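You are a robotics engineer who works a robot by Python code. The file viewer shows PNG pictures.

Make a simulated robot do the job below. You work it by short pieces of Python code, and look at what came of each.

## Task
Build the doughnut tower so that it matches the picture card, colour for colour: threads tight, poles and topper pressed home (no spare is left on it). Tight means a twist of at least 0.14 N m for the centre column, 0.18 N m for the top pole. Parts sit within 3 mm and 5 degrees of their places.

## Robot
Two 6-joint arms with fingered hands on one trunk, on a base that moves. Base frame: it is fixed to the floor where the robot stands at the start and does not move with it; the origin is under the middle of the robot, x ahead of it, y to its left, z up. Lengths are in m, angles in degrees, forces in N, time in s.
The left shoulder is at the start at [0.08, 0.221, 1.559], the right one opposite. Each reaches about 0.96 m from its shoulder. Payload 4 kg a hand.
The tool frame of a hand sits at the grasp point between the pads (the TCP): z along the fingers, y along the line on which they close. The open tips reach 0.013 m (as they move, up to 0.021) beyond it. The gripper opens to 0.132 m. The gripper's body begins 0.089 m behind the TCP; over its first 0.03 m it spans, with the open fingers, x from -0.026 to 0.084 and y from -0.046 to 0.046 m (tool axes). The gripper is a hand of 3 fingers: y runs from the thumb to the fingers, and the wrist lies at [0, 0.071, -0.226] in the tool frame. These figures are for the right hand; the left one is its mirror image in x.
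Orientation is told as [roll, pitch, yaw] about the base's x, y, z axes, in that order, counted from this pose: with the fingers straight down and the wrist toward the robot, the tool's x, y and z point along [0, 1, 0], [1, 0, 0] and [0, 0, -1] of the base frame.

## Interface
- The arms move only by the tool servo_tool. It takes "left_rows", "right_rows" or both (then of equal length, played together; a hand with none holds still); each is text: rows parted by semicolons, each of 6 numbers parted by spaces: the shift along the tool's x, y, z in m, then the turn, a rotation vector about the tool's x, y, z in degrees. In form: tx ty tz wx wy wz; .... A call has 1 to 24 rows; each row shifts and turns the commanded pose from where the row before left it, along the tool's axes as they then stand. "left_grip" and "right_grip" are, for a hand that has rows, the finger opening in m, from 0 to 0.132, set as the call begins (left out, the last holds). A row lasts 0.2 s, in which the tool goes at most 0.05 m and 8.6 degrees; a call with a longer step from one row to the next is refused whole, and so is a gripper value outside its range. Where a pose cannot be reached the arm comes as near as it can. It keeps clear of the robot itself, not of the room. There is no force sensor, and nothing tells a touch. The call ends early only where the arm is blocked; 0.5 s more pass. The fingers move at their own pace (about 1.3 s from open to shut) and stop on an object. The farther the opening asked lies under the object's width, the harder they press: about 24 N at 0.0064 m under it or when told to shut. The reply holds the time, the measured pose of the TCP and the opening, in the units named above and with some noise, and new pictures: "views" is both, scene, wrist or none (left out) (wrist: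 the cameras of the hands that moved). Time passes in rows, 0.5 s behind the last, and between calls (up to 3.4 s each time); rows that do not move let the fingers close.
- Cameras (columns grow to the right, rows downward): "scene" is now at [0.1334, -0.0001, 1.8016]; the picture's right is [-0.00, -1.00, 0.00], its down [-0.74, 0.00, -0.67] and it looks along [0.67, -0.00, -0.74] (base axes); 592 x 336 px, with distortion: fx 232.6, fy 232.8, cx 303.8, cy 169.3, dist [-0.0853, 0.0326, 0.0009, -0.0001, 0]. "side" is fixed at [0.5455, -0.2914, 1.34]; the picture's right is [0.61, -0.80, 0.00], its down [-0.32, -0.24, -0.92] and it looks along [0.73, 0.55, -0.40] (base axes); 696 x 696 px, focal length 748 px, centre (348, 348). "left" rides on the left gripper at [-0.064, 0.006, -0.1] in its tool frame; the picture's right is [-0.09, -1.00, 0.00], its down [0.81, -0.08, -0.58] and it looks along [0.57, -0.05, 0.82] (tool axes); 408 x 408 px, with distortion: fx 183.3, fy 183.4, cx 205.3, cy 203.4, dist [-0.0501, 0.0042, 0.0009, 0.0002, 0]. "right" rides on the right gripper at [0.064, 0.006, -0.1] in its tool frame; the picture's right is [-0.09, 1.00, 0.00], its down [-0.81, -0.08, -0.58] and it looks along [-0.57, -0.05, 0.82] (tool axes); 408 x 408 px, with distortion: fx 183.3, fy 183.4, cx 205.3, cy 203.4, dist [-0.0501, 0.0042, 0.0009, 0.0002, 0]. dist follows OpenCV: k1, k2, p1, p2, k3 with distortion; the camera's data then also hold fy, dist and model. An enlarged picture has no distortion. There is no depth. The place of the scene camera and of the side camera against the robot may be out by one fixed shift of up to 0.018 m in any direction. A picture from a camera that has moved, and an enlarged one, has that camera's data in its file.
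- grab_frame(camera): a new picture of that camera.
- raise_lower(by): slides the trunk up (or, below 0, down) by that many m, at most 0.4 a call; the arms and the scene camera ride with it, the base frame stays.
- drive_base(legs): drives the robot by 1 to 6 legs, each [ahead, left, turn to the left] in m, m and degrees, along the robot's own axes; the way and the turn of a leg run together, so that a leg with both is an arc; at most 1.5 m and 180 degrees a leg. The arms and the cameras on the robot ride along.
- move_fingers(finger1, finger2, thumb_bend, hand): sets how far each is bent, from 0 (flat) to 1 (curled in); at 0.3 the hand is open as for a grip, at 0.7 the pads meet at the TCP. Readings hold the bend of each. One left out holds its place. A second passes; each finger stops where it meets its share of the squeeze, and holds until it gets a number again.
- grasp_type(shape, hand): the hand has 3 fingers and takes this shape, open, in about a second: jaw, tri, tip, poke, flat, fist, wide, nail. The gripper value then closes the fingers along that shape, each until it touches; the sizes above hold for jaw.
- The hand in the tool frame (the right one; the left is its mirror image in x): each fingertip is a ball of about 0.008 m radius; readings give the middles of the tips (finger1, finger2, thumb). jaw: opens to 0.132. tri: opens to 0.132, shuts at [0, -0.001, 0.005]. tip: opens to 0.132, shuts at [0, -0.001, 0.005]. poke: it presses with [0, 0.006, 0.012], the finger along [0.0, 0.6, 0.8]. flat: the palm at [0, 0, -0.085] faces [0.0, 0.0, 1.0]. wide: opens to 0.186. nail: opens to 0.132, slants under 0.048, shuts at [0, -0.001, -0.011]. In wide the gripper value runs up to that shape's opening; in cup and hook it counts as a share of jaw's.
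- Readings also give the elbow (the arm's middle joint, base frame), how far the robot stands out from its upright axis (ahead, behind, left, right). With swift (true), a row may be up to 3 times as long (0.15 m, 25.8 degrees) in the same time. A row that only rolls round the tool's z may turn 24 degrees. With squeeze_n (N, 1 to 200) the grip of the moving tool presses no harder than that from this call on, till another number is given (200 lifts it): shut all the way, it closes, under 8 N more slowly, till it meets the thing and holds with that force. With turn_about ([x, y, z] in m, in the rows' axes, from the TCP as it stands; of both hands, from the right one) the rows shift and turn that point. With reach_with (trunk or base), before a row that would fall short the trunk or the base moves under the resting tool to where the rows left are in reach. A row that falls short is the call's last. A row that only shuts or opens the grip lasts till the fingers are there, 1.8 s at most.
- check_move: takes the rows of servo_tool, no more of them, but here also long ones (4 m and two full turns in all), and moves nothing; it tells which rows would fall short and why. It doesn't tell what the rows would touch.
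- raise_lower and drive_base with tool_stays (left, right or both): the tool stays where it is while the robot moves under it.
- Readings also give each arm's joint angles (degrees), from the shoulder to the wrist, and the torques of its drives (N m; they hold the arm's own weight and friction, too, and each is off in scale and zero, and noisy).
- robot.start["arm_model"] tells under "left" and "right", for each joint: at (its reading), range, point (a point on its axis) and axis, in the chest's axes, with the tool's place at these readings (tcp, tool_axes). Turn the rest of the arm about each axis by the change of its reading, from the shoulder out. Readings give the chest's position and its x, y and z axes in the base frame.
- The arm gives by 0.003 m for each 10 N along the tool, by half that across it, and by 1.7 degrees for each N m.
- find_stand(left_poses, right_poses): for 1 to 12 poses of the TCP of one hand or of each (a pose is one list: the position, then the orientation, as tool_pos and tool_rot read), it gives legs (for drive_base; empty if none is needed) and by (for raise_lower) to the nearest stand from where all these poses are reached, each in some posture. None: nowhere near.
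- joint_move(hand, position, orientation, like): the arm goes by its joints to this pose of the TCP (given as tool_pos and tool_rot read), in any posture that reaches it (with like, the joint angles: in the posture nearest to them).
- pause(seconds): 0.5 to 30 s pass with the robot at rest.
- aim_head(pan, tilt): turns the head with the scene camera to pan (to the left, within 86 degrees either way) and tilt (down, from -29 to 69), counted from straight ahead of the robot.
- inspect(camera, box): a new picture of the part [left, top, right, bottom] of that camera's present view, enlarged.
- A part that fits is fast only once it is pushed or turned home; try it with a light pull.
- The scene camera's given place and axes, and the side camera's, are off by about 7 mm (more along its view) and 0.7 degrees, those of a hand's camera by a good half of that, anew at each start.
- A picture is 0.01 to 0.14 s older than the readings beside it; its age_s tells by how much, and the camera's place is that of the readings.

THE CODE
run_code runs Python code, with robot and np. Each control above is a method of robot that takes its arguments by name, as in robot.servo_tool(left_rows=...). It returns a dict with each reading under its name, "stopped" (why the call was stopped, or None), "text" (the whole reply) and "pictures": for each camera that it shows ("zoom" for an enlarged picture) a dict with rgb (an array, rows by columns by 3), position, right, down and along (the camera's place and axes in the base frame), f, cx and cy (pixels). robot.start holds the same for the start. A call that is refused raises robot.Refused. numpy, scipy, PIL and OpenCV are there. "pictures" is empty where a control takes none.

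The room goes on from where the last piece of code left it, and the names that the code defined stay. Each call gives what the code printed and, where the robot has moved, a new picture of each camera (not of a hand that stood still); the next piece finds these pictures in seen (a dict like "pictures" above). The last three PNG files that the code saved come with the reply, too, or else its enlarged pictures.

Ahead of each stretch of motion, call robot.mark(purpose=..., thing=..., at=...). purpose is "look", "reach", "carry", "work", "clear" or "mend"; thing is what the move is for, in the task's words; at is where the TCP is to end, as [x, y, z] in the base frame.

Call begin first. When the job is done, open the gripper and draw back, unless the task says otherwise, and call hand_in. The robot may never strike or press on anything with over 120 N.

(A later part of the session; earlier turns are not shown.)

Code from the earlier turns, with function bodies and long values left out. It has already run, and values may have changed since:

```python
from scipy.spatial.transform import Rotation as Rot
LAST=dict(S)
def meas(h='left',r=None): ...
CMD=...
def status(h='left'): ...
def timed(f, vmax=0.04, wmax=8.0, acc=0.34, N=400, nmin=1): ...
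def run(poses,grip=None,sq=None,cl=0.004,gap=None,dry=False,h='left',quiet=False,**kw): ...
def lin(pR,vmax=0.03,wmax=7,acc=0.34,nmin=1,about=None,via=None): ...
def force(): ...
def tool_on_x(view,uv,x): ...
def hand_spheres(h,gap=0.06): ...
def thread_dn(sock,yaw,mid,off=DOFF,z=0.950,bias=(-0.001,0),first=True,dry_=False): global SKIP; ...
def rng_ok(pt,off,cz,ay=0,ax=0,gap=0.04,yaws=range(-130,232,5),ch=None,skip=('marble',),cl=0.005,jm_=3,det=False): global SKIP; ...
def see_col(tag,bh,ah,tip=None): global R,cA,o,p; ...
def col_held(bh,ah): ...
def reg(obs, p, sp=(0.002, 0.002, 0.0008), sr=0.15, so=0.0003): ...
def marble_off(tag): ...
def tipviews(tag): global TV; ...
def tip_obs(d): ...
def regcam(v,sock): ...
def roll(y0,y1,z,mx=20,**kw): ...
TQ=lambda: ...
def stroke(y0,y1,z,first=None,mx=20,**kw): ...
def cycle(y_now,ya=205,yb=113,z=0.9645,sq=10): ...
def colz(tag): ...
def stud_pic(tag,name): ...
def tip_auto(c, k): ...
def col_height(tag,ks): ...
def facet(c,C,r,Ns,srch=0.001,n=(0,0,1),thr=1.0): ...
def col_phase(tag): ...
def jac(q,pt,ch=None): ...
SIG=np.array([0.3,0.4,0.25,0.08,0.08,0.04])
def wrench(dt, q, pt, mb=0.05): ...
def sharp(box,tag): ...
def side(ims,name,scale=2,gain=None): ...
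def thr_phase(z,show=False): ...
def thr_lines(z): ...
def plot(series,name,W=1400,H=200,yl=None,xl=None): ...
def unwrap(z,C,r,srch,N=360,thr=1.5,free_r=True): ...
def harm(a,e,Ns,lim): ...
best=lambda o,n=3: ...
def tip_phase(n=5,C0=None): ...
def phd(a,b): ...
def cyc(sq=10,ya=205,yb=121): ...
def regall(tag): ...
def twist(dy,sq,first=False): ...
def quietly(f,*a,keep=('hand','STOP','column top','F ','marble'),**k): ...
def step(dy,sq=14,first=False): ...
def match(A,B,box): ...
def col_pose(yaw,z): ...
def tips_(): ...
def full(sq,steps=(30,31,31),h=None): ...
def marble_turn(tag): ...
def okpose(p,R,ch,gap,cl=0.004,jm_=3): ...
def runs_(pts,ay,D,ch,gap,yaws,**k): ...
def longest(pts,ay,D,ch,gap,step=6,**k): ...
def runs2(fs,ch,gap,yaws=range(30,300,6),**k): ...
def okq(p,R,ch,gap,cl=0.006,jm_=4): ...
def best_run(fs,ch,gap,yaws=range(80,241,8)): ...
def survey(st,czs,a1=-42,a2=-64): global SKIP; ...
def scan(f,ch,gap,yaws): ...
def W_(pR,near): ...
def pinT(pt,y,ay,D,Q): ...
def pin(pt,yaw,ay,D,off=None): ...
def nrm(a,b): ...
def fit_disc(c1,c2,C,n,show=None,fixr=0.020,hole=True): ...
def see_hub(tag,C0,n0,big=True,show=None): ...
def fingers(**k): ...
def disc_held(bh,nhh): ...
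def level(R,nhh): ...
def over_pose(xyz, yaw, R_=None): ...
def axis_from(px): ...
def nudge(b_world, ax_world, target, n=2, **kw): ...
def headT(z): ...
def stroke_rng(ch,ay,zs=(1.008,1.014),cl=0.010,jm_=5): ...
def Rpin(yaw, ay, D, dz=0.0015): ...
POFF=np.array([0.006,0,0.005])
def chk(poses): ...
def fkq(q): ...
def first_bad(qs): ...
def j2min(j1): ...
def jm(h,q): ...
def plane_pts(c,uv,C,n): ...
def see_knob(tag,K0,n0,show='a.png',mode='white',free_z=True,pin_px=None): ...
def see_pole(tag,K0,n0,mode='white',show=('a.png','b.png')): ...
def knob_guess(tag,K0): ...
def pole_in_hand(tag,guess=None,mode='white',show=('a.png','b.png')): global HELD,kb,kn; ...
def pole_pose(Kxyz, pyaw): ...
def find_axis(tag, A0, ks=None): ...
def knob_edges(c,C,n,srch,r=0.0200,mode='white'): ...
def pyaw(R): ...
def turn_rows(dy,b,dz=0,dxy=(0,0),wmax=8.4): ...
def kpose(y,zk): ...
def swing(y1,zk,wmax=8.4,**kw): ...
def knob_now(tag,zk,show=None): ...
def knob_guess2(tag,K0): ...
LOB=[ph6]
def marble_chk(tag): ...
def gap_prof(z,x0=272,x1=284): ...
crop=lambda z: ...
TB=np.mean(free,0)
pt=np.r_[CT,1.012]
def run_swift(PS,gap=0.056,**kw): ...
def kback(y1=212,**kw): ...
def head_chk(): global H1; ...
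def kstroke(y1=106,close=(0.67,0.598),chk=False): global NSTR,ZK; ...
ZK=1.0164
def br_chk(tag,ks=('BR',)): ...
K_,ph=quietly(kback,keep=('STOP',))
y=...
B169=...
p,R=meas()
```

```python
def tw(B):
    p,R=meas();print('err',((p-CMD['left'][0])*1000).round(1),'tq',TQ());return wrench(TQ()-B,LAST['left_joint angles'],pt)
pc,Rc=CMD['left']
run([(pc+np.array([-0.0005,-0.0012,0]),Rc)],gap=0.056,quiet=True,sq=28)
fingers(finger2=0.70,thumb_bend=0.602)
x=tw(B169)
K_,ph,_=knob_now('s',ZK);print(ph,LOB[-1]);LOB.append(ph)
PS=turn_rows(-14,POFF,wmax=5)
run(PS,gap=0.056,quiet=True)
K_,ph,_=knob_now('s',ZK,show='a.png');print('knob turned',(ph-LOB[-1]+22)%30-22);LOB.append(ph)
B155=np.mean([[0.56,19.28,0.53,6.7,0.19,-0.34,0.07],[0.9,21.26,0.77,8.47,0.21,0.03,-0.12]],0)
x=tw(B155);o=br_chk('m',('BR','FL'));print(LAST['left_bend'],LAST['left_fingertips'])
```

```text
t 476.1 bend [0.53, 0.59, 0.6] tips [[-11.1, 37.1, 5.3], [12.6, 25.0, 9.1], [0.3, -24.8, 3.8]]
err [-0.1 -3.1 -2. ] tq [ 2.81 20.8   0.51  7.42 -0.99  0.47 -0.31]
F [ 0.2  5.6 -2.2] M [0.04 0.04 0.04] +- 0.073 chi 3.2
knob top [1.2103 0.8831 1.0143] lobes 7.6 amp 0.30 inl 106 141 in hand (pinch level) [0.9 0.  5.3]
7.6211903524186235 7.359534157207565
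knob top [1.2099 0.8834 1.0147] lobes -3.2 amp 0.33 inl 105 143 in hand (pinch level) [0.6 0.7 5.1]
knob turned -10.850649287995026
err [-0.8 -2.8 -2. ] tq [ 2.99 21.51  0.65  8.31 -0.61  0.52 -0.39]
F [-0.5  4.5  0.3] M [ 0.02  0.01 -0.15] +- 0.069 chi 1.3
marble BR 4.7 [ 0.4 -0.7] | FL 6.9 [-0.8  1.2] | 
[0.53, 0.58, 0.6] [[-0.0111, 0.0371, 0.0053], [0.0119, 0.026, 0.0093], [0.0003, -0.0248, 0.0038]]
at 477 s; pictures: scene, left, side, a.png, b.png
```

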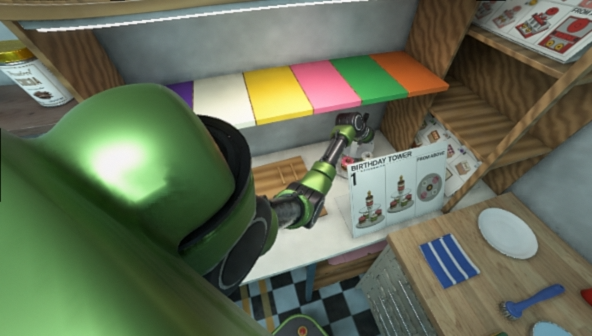

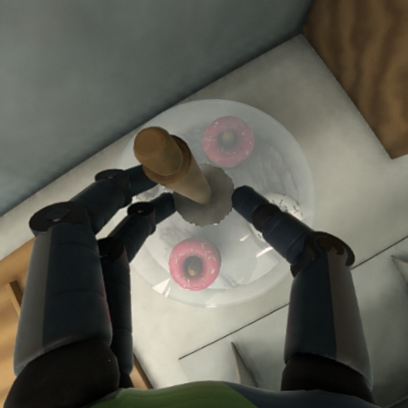

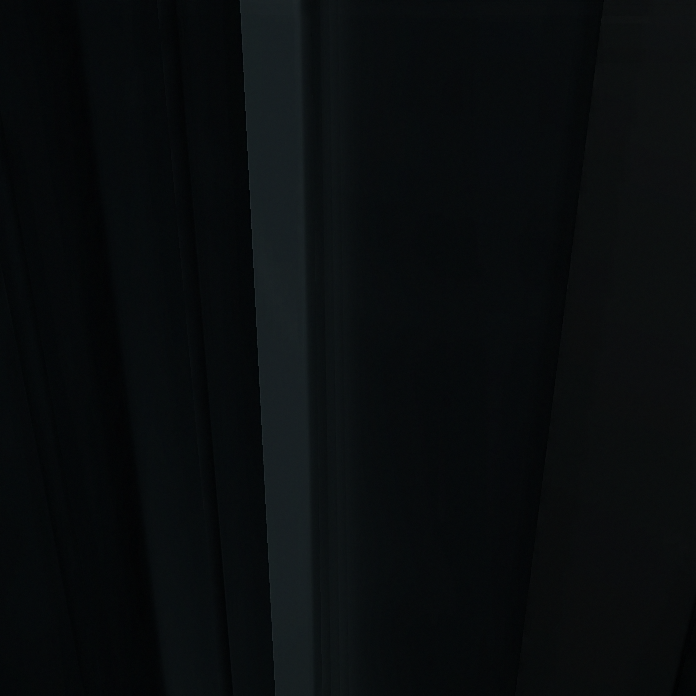

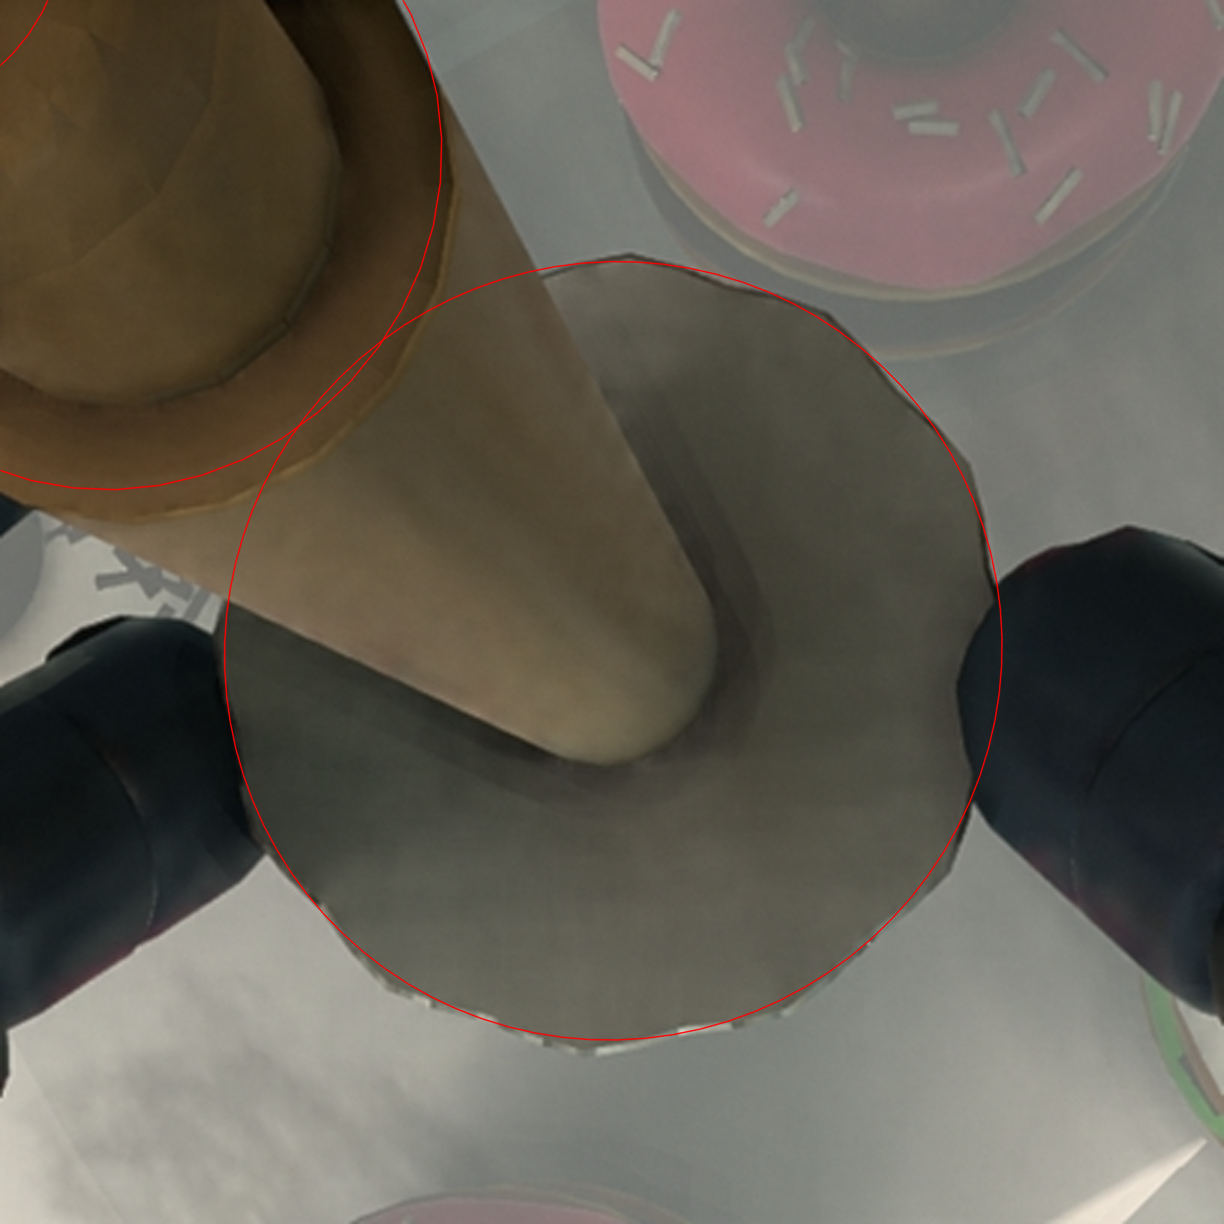

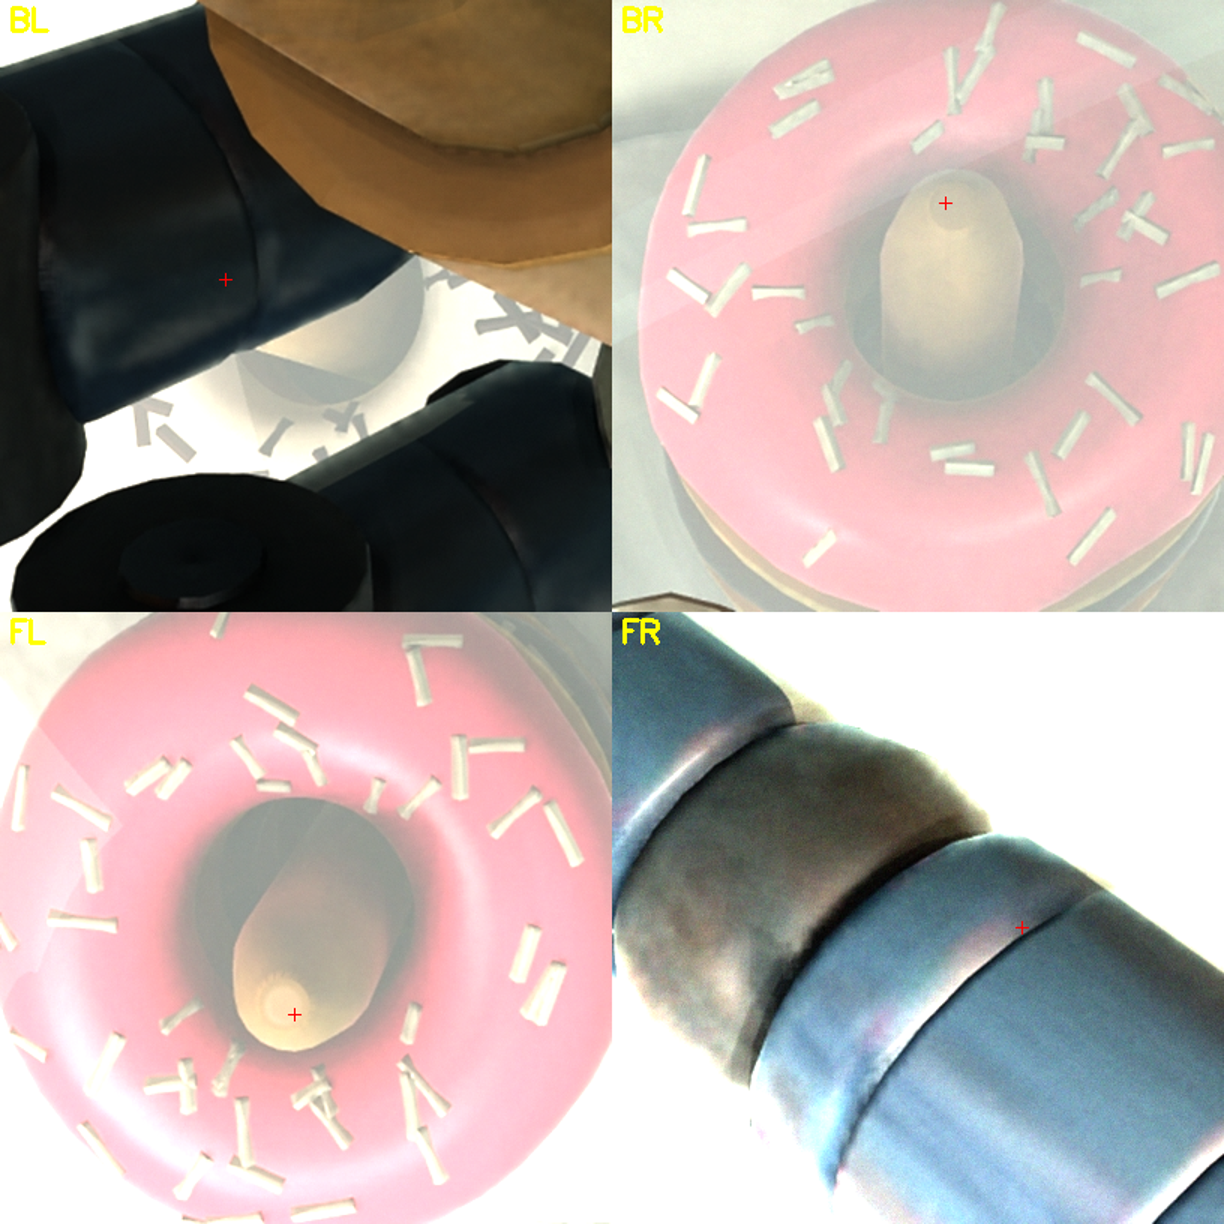

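```python
r=robot.grab_frame(camera='left');print([k for k in r.keys()]);print(r['text'][:600])
p,R=meas();tips=np.array(LAST['left_fingertips'])@R.T+p
print(tips.round(4),K_)
m=(tips[1]+tips[2])/2;d=tips[1]-tips[2];d[2]=0;d/=np.linalg.norm(d);n_=np.array([d[1],-d[0],0]);print('mid',m.round(4),'offset across',((K_-m)@n_*1000).round(1),'along',((K_-m)@d*1000).round(1),n_)
print('cmd pinch',(CMD['left'][0]+CMD['left'][1]@POFF).round(4))
```

```text
['stopped', 'text', 'taken', 'pictures']
taken
[[1.1861 0.9104 1.0233]
 [1.1843 0.8927 1.0045]
 [1.2308 0.8689 1.0077]] [1.2099 0.8834 1.0147]
mid [1.2075 0.8808 1.0061] offset across 3.4 along -0.9 [0.4557 0.8901 0.    ]
cmd pinch [1.2085 0.8825 1.0093]
at 477 s; pictures: none, as the robot has not moved
```

```python
TL=TQ().copy();qL=LAST['left_joint angles']
fingers(finger2=0.535,thumb_bend=0.535)
print('open tq',TQ());B155o=TQ().copy();wrench(TL-TQ(),qL,pt)
K_,ph,_=knob_now('so',1.0146);print('sprang back',ph-LOB[-1]);LOB.append(ph)
ZK=1.0146
tgt=pin([1.2108,0.8840,1.0120],180,-39,0.053)
run(lin(tgt,0.03,8.4,about=POFF) if False else timed(lambda s,p0=CMD['left'][0],R0_=CMD['left'][1]:(lambda R:((p0+R0_@POFF)*(1-s)+(tgt[0]+tgt[1]@POFF)*s-R@POFF,R))(Rot.from_rotvec(Rot.from_matrix(tgt[1]@R0_.T).as_rotvec()*s).as_matrix()@R0_),0.045,8.4,0.5),gap=0.07,quiet=True)
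def poff():
    global K_,ph
    K_,ph,_=knob_now('so',ZK,show='a.png');p,R=meas();m=p+R@np.array([0.0062,0,0.006]);y=np.radians(pyaw(R));d=np.array([np.cos(y),np.sin(y),0]);n_=np.array([d[1],-d[0],0])
    print('mid',m.round(4),'knob across',((K_-m)@n_*1000).round(1),'along',((K_-m)@d*1000).round(1),'below top',((K_-m)[2]*1000).round(1),'err',((p-CMD['left'][0])*1000).round(1));return m
m=poff();print(TQ())
```

```text
t 478.5 bend [0.53, 0.53, 0.53] tips [[-11.1, 37.1, 5.3], [12.2, 35.8, 5.7], [-0.1, -38.8, 4.3]]
open tq [ 0.25 20.99  0.61  8.39  0.12  0.41 -0.25]
F [-2.6  2.7  0.2] M [-0.02 -0.   -0.18] +- 0.069 chi 1.5
knob top [1.2096 0.8824 1.0164] lobes -1.1 amp 0.34 inl 136 179 in hand (pinch level) [ 1.6 -1.4  3.4]
sprang back 2.0894961438747854
knob top [1.2094 0.8829 1.0162] lobes -1.3 amp 0.30 inl 136 179 in hand (pinch level) [ 5.  -0.3  4.4]
mid [1.2087 0.8831 1.0101] knob across -0.2 along -0.6 below top 6.1 err [-2.  -1.4 -1. ]
[-0.34 21.96  0.75  8.7  -0.27  0.61 -0.23]
at 480 s; pictures: scene, left, side, a.png
```

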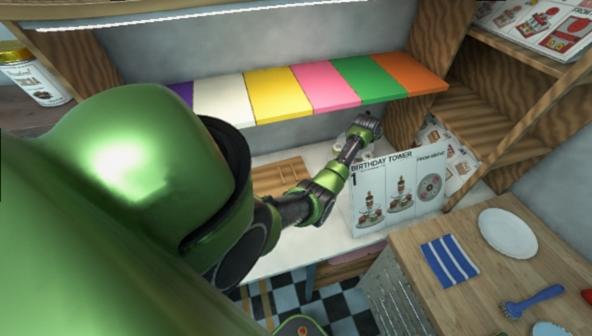

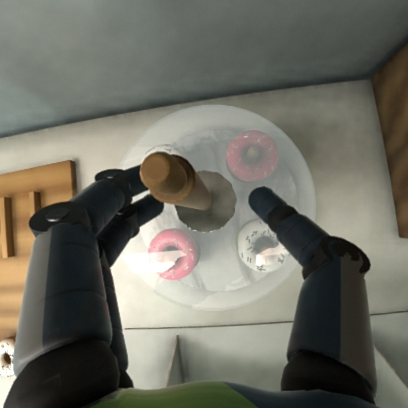

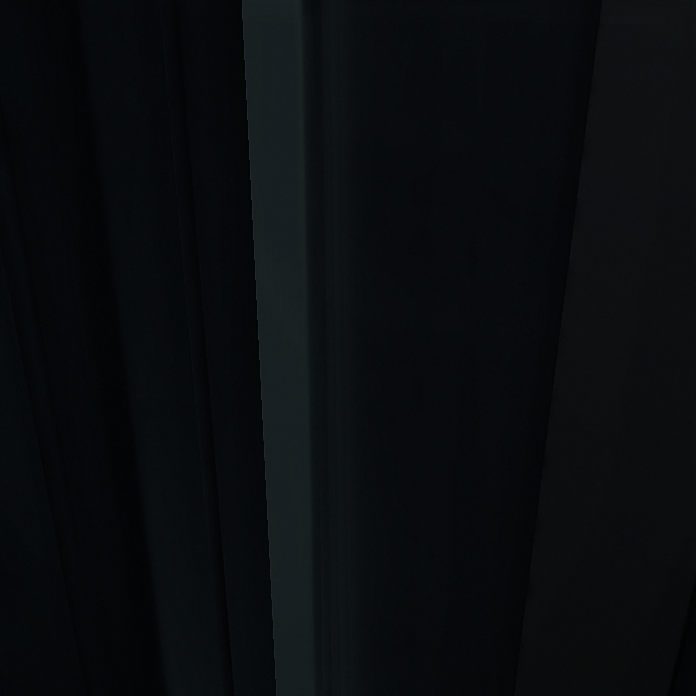

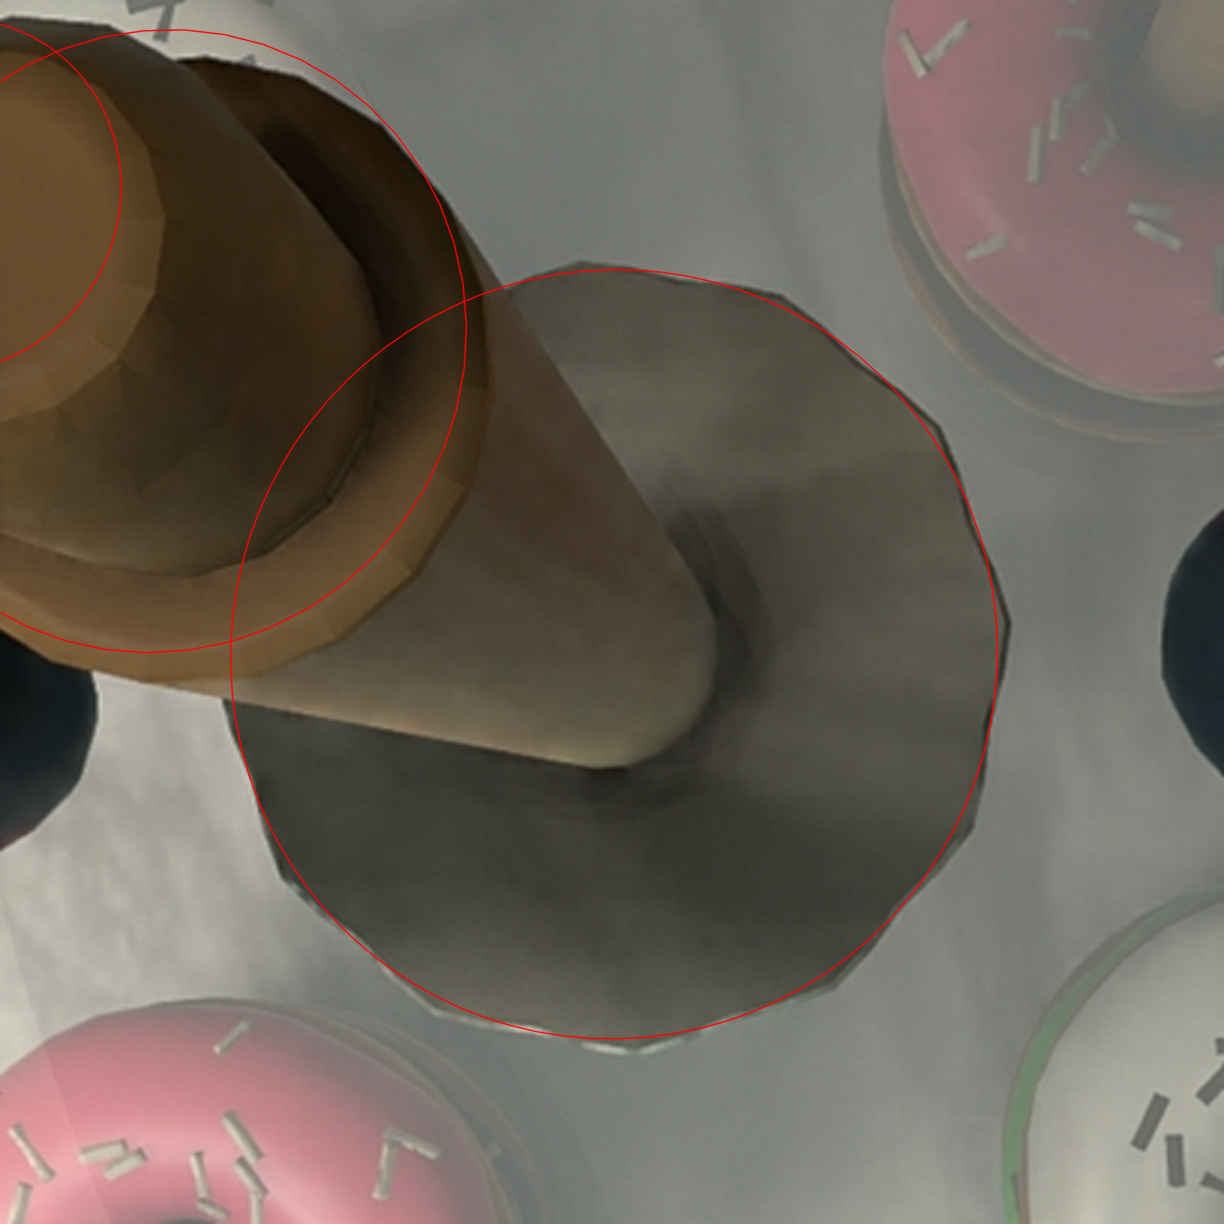

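```python
fingers(finger2=0.70,thumb_bend=0.598)
print('closed',TQ());LOB.append(ph)
run(turn_rows(-18,POFF,dxy=(-0.0005,-0.0003),wmax=5),gap=0.056,quiet=True)
m=poff();print('knob turned',(ph-LOB[-1]+24)%30-24);LOB.append(ph)
x=tw(B155o);x=tw(B155);o=br_chk('m',('BR','FL'));print(LAST['left_bend'],LAST['left_fingertips'])
```

```text
t 481.0 bend [0.53, 0.59, 0.59] tips [[-11.1, 37.1, 5.3], [12.0, 24.5, 9.1], [-0.2, -27.9, 4.3]]
closed [-1.42 22.46  0.51  8.18  0.05  0.87 -0.19]
knob top [1.2092 0.8818 1.0154] lobes -3.6 amp 0.32 inl 97 136 in hand (pinch level) [ 3.1 -2.4  5.8]
mid [1.2057 0.881  1.0096] knob across 1.8 along -3.1 below top 5.8 err [-4.6 -3.2 -1.5]
knob turned -2.298500988811142
err [-4.6 -3.2 -1.5] tq [-0.55 24.39  0.58  9.22  0.31  1.35 -0.81]
F [4.8 3.6 0.2] M [-0.01  0.01 -0.21] +- 0.07 chi 1.8
err [-4.6 -3.2 -1.5] tq [-0.55 24.39  0.58  9.22  0.31  1.35 -0.81]
F [6.9 5.3 0.3] M [ 0.03  0.02 -0.2 ] +- 0.07 chi 2.0
marble BR 5.1 [-0.7 -1.5] | FL 7.2 [-1.1 -0.5] | 
[0.53, 0.6, 0.58] [[-0.0111, 0.0371, 0.0053], [0.0117, 0.0235, 0.0091], [0.0001, -0.0279, 0.0039]]
at 483 s; pictures: scene, left, side, a.png, b.png
```

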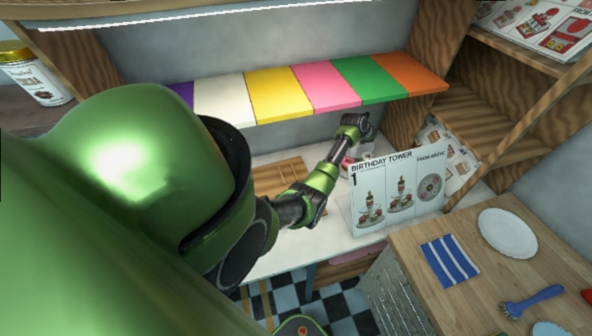

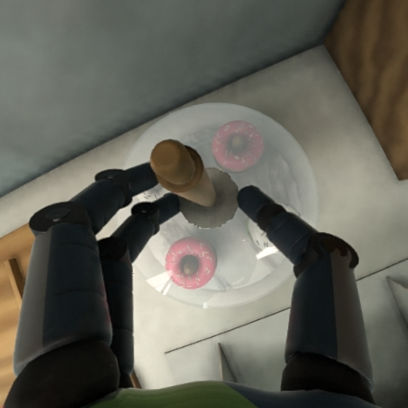

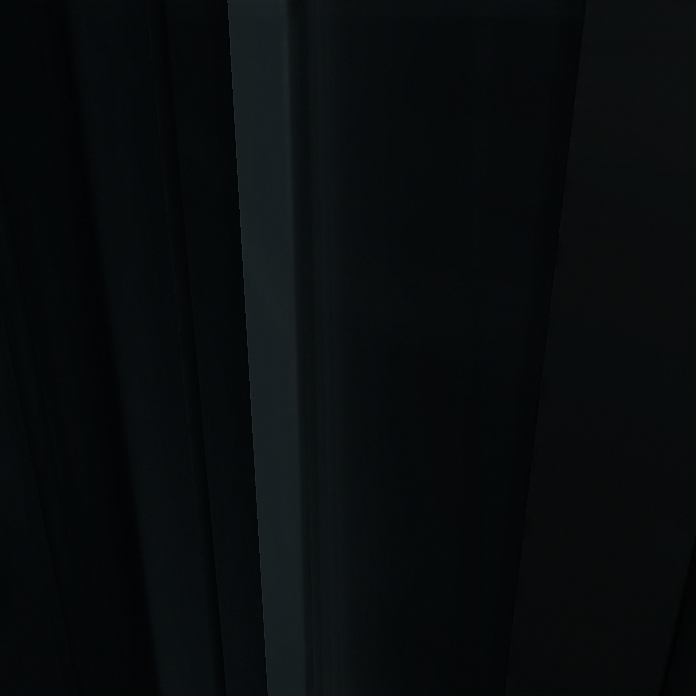

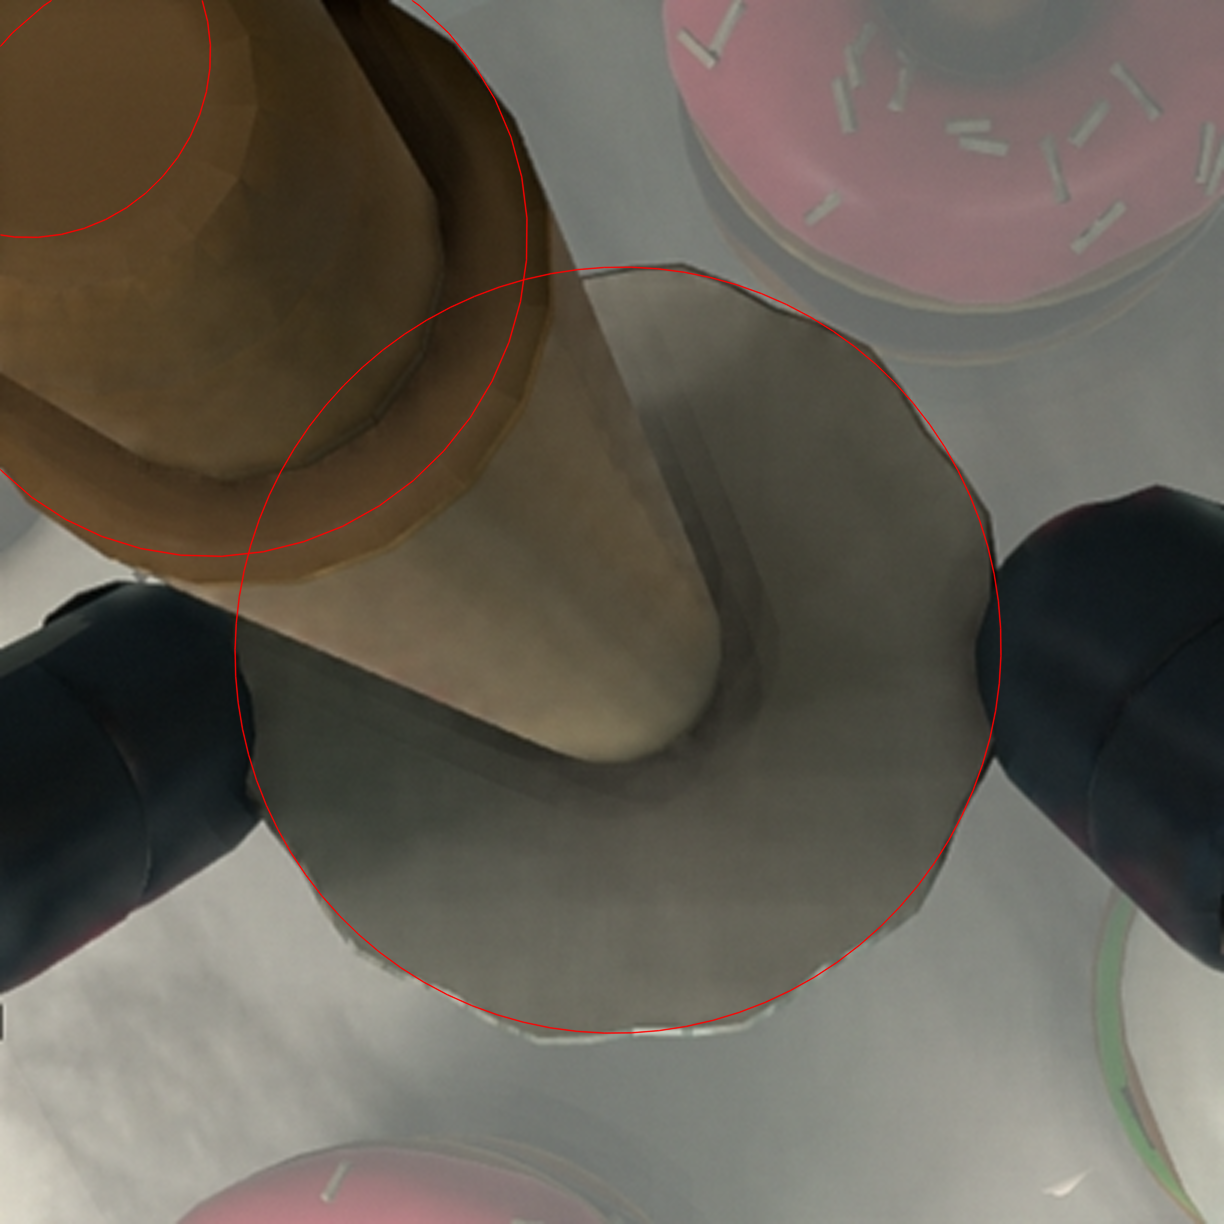

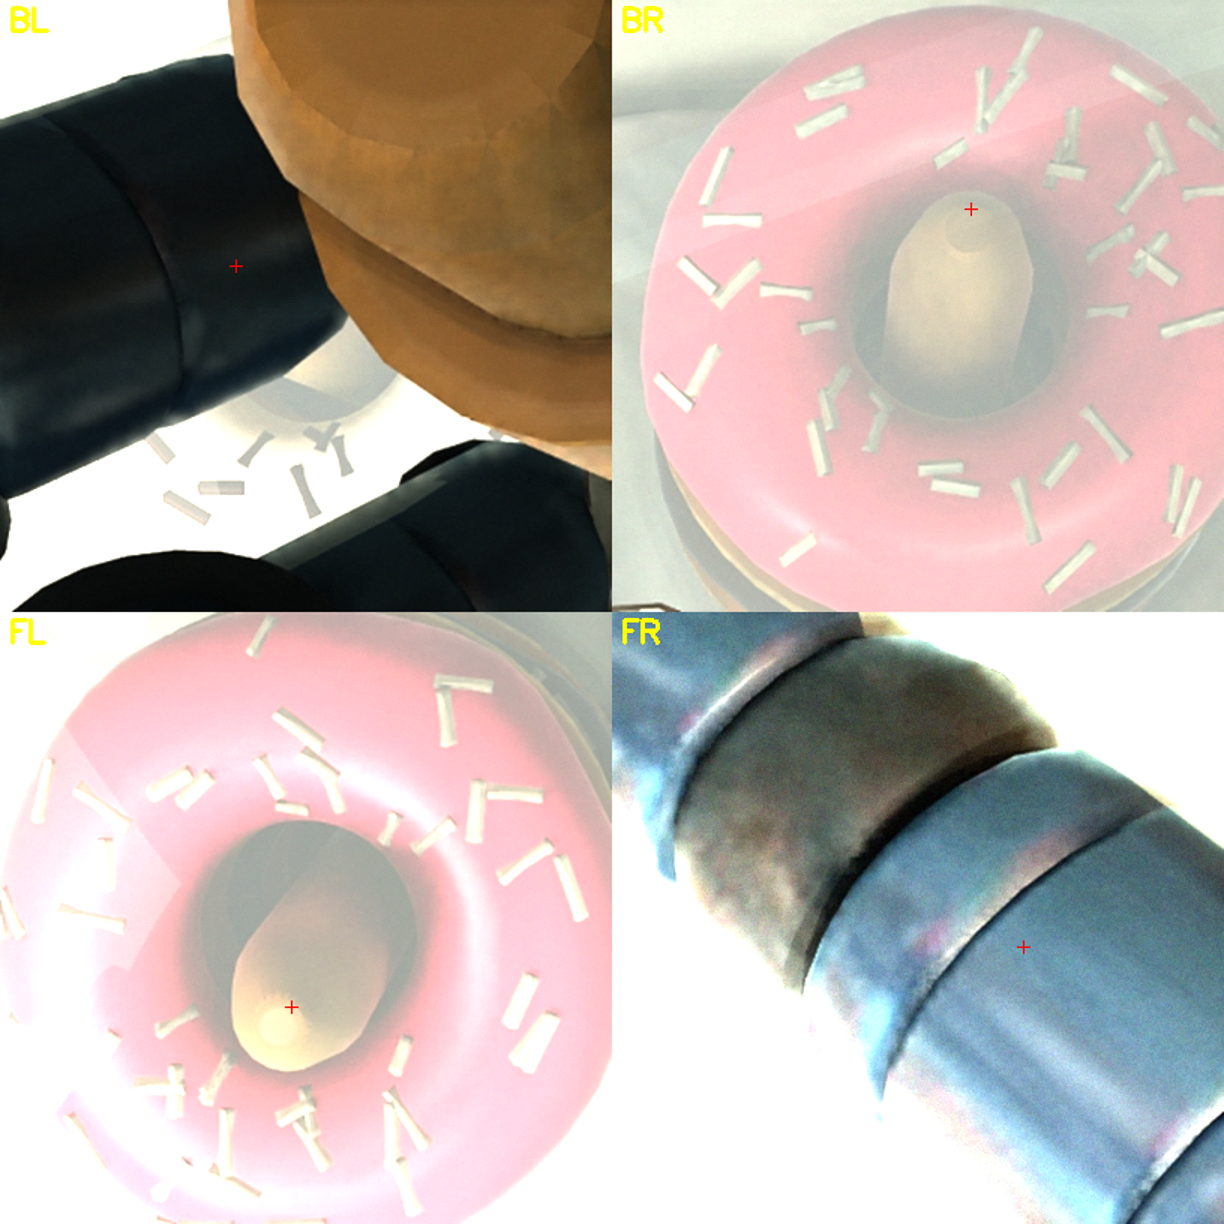

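```python
TL=TQ().copy();qL=LAST['left_joint angles']
fingers(finger2=0.55,thumb_bend=0.55)
B162=TQ().copy();print('open tq',B162);wrench(TL-B162,qL,pt)
m=poff();print('sprang back',ph-LOB[-1]);LOB.append(ph)
run(turn_rows(12,POFF,wmax=8),gap=0.066,quiet=True,sq=44)
m=poff()
```

```text
t 483.7 bend [0.53, 0.55, 0.55] tips [[-11.1, 37.1, 5.3], [12.0, 32.3, 5.6], [0.0, -33.7, 3.3]]
open tq [-0.08 21.83  0.29  8.17  0.02  0.61 -0.27]
F [3.7 2.7 0.6] M [-0.02 -0.02 -0.3 ] +- 0.07 chi 1.4
knob top [1.2103 0.8827 1.0157] lobes -3.5 amp 0.31 inl 135 178 in hand (pinch level) [ 4.9 -1.8  4.3]
mid [1.2084 0.8837 1.0097] knob across -0.3 along -2.1 below top 6.0 err [-2.  -0.5 -1.4]
sprang back 0.1808584124664785
knob top [1.2102 0.8829 1.0158] lobes -3.1 amp 0.29 inl 115 178 in hand (pinch level) [ 4.8 -1.3  4.7]
mid [1.2086 0.883  1.01  ] knob across 0.1 along -1.6 below top 5.9 err [-1.7 -1.2 -1.1]
at 485 s; pictures: scene, left, side, a.png
```

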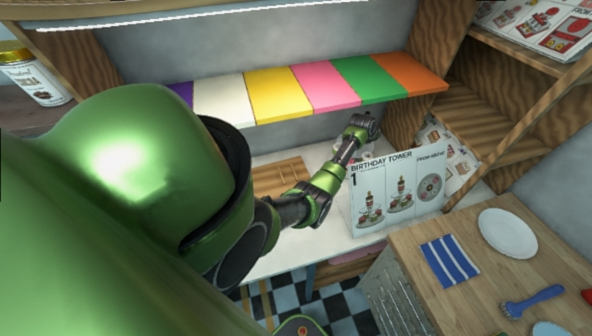

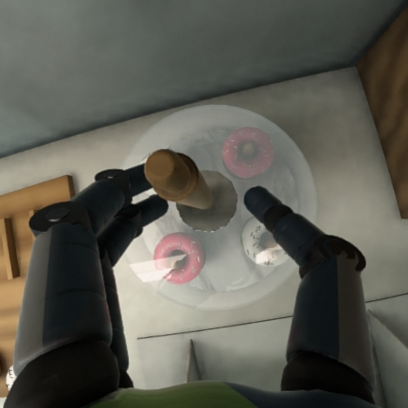

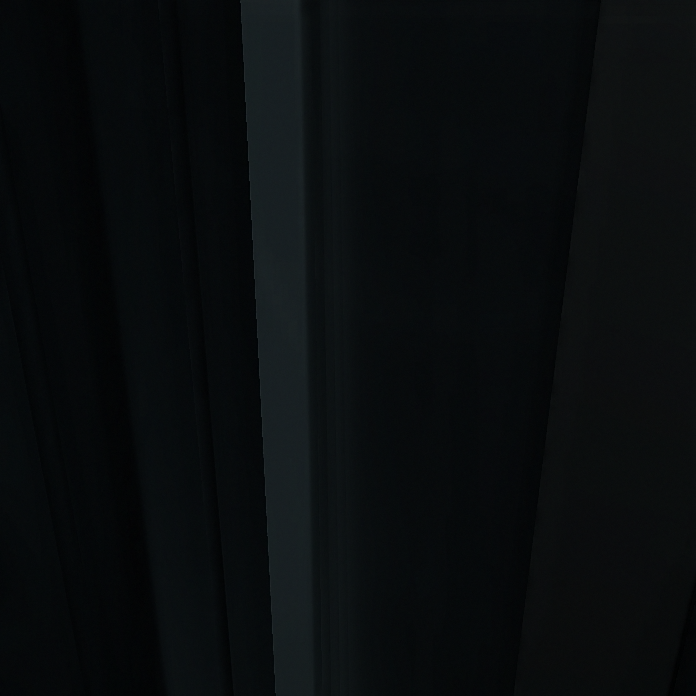

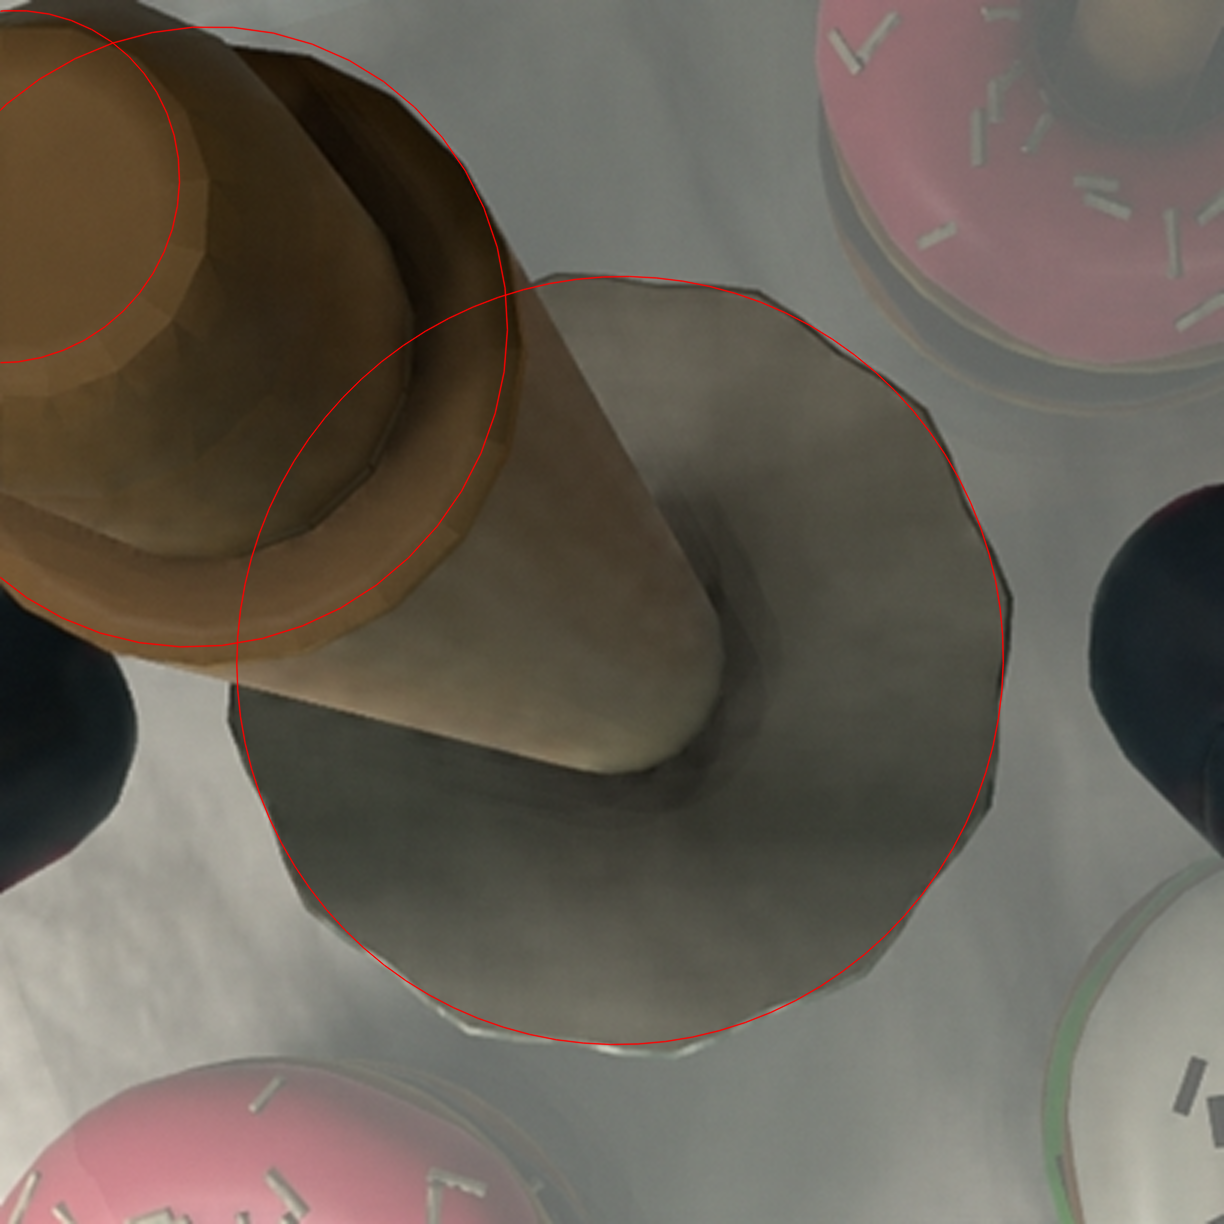

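```python
LOB.append(ph)
fingers(finger2=0.73,thumb_bend=0.606)
x=tw(B162)
run(turn_rows(-12,POFF,dxy=(0,-0.0004),wmax=4),gap=0.056,quiet=True)
m=poff();print('knob turned',(ph-LOB[-1]+24)%30-24);LOB.append(ph)
x=tw(B162);o=br_chk('m',('BR','FL'));print(LAST['left_bend'],LAST['left_fingertips'])
```

```text
t 486.1 bend [0.53, 0.59, 0.6] tips [[-11.1, 37.1, 5.3], [12.5, 26.6, 6.8], [0.4, -25.0, 4.3]]
err [-1.5 -1.3 -0.8] tq [ 1.07 21.39  0.66  8.85 -0.5   0.27 -0.14]
F [-4.1 -1.6  2.6] M [0.02 0.   0.1 ] +- 0.072 chi 1.4
knob top [1.2094 0.8819 1.0164] lobes -3.5 amp 0.35 inl 90 139 in hand (pinch level) [ 2.8 -0.8  6.2]
mid [1.2071 0.8799 1.0104] knob across 2.6 along -1.6 below top 6.0 err [-3.2 -3.9 -0.7]
knob turned -0.37757279120702236
err [-3.2 -3.9 -0.7] tq [-0.05 22.31  0.68  9.11  0.45  1.01 -0.59]
F [2.2 1.2 0.3] M [-0.03 -0.06 -0.24] +- 0.07 chi 4.4
marble BR 5.5 [-0.3 -0.9] | FL 7.0 [-1.  -1.4] | 
[0.53, 0.6, 0.59] [[-0.0111, 0.0371, 0.0053], [0.0119, 0.0245, 0.0068], [0.0004, -0.0282, 0.0046]]
at 488 s; pictures: scene, left, side, a.png, b.png
```

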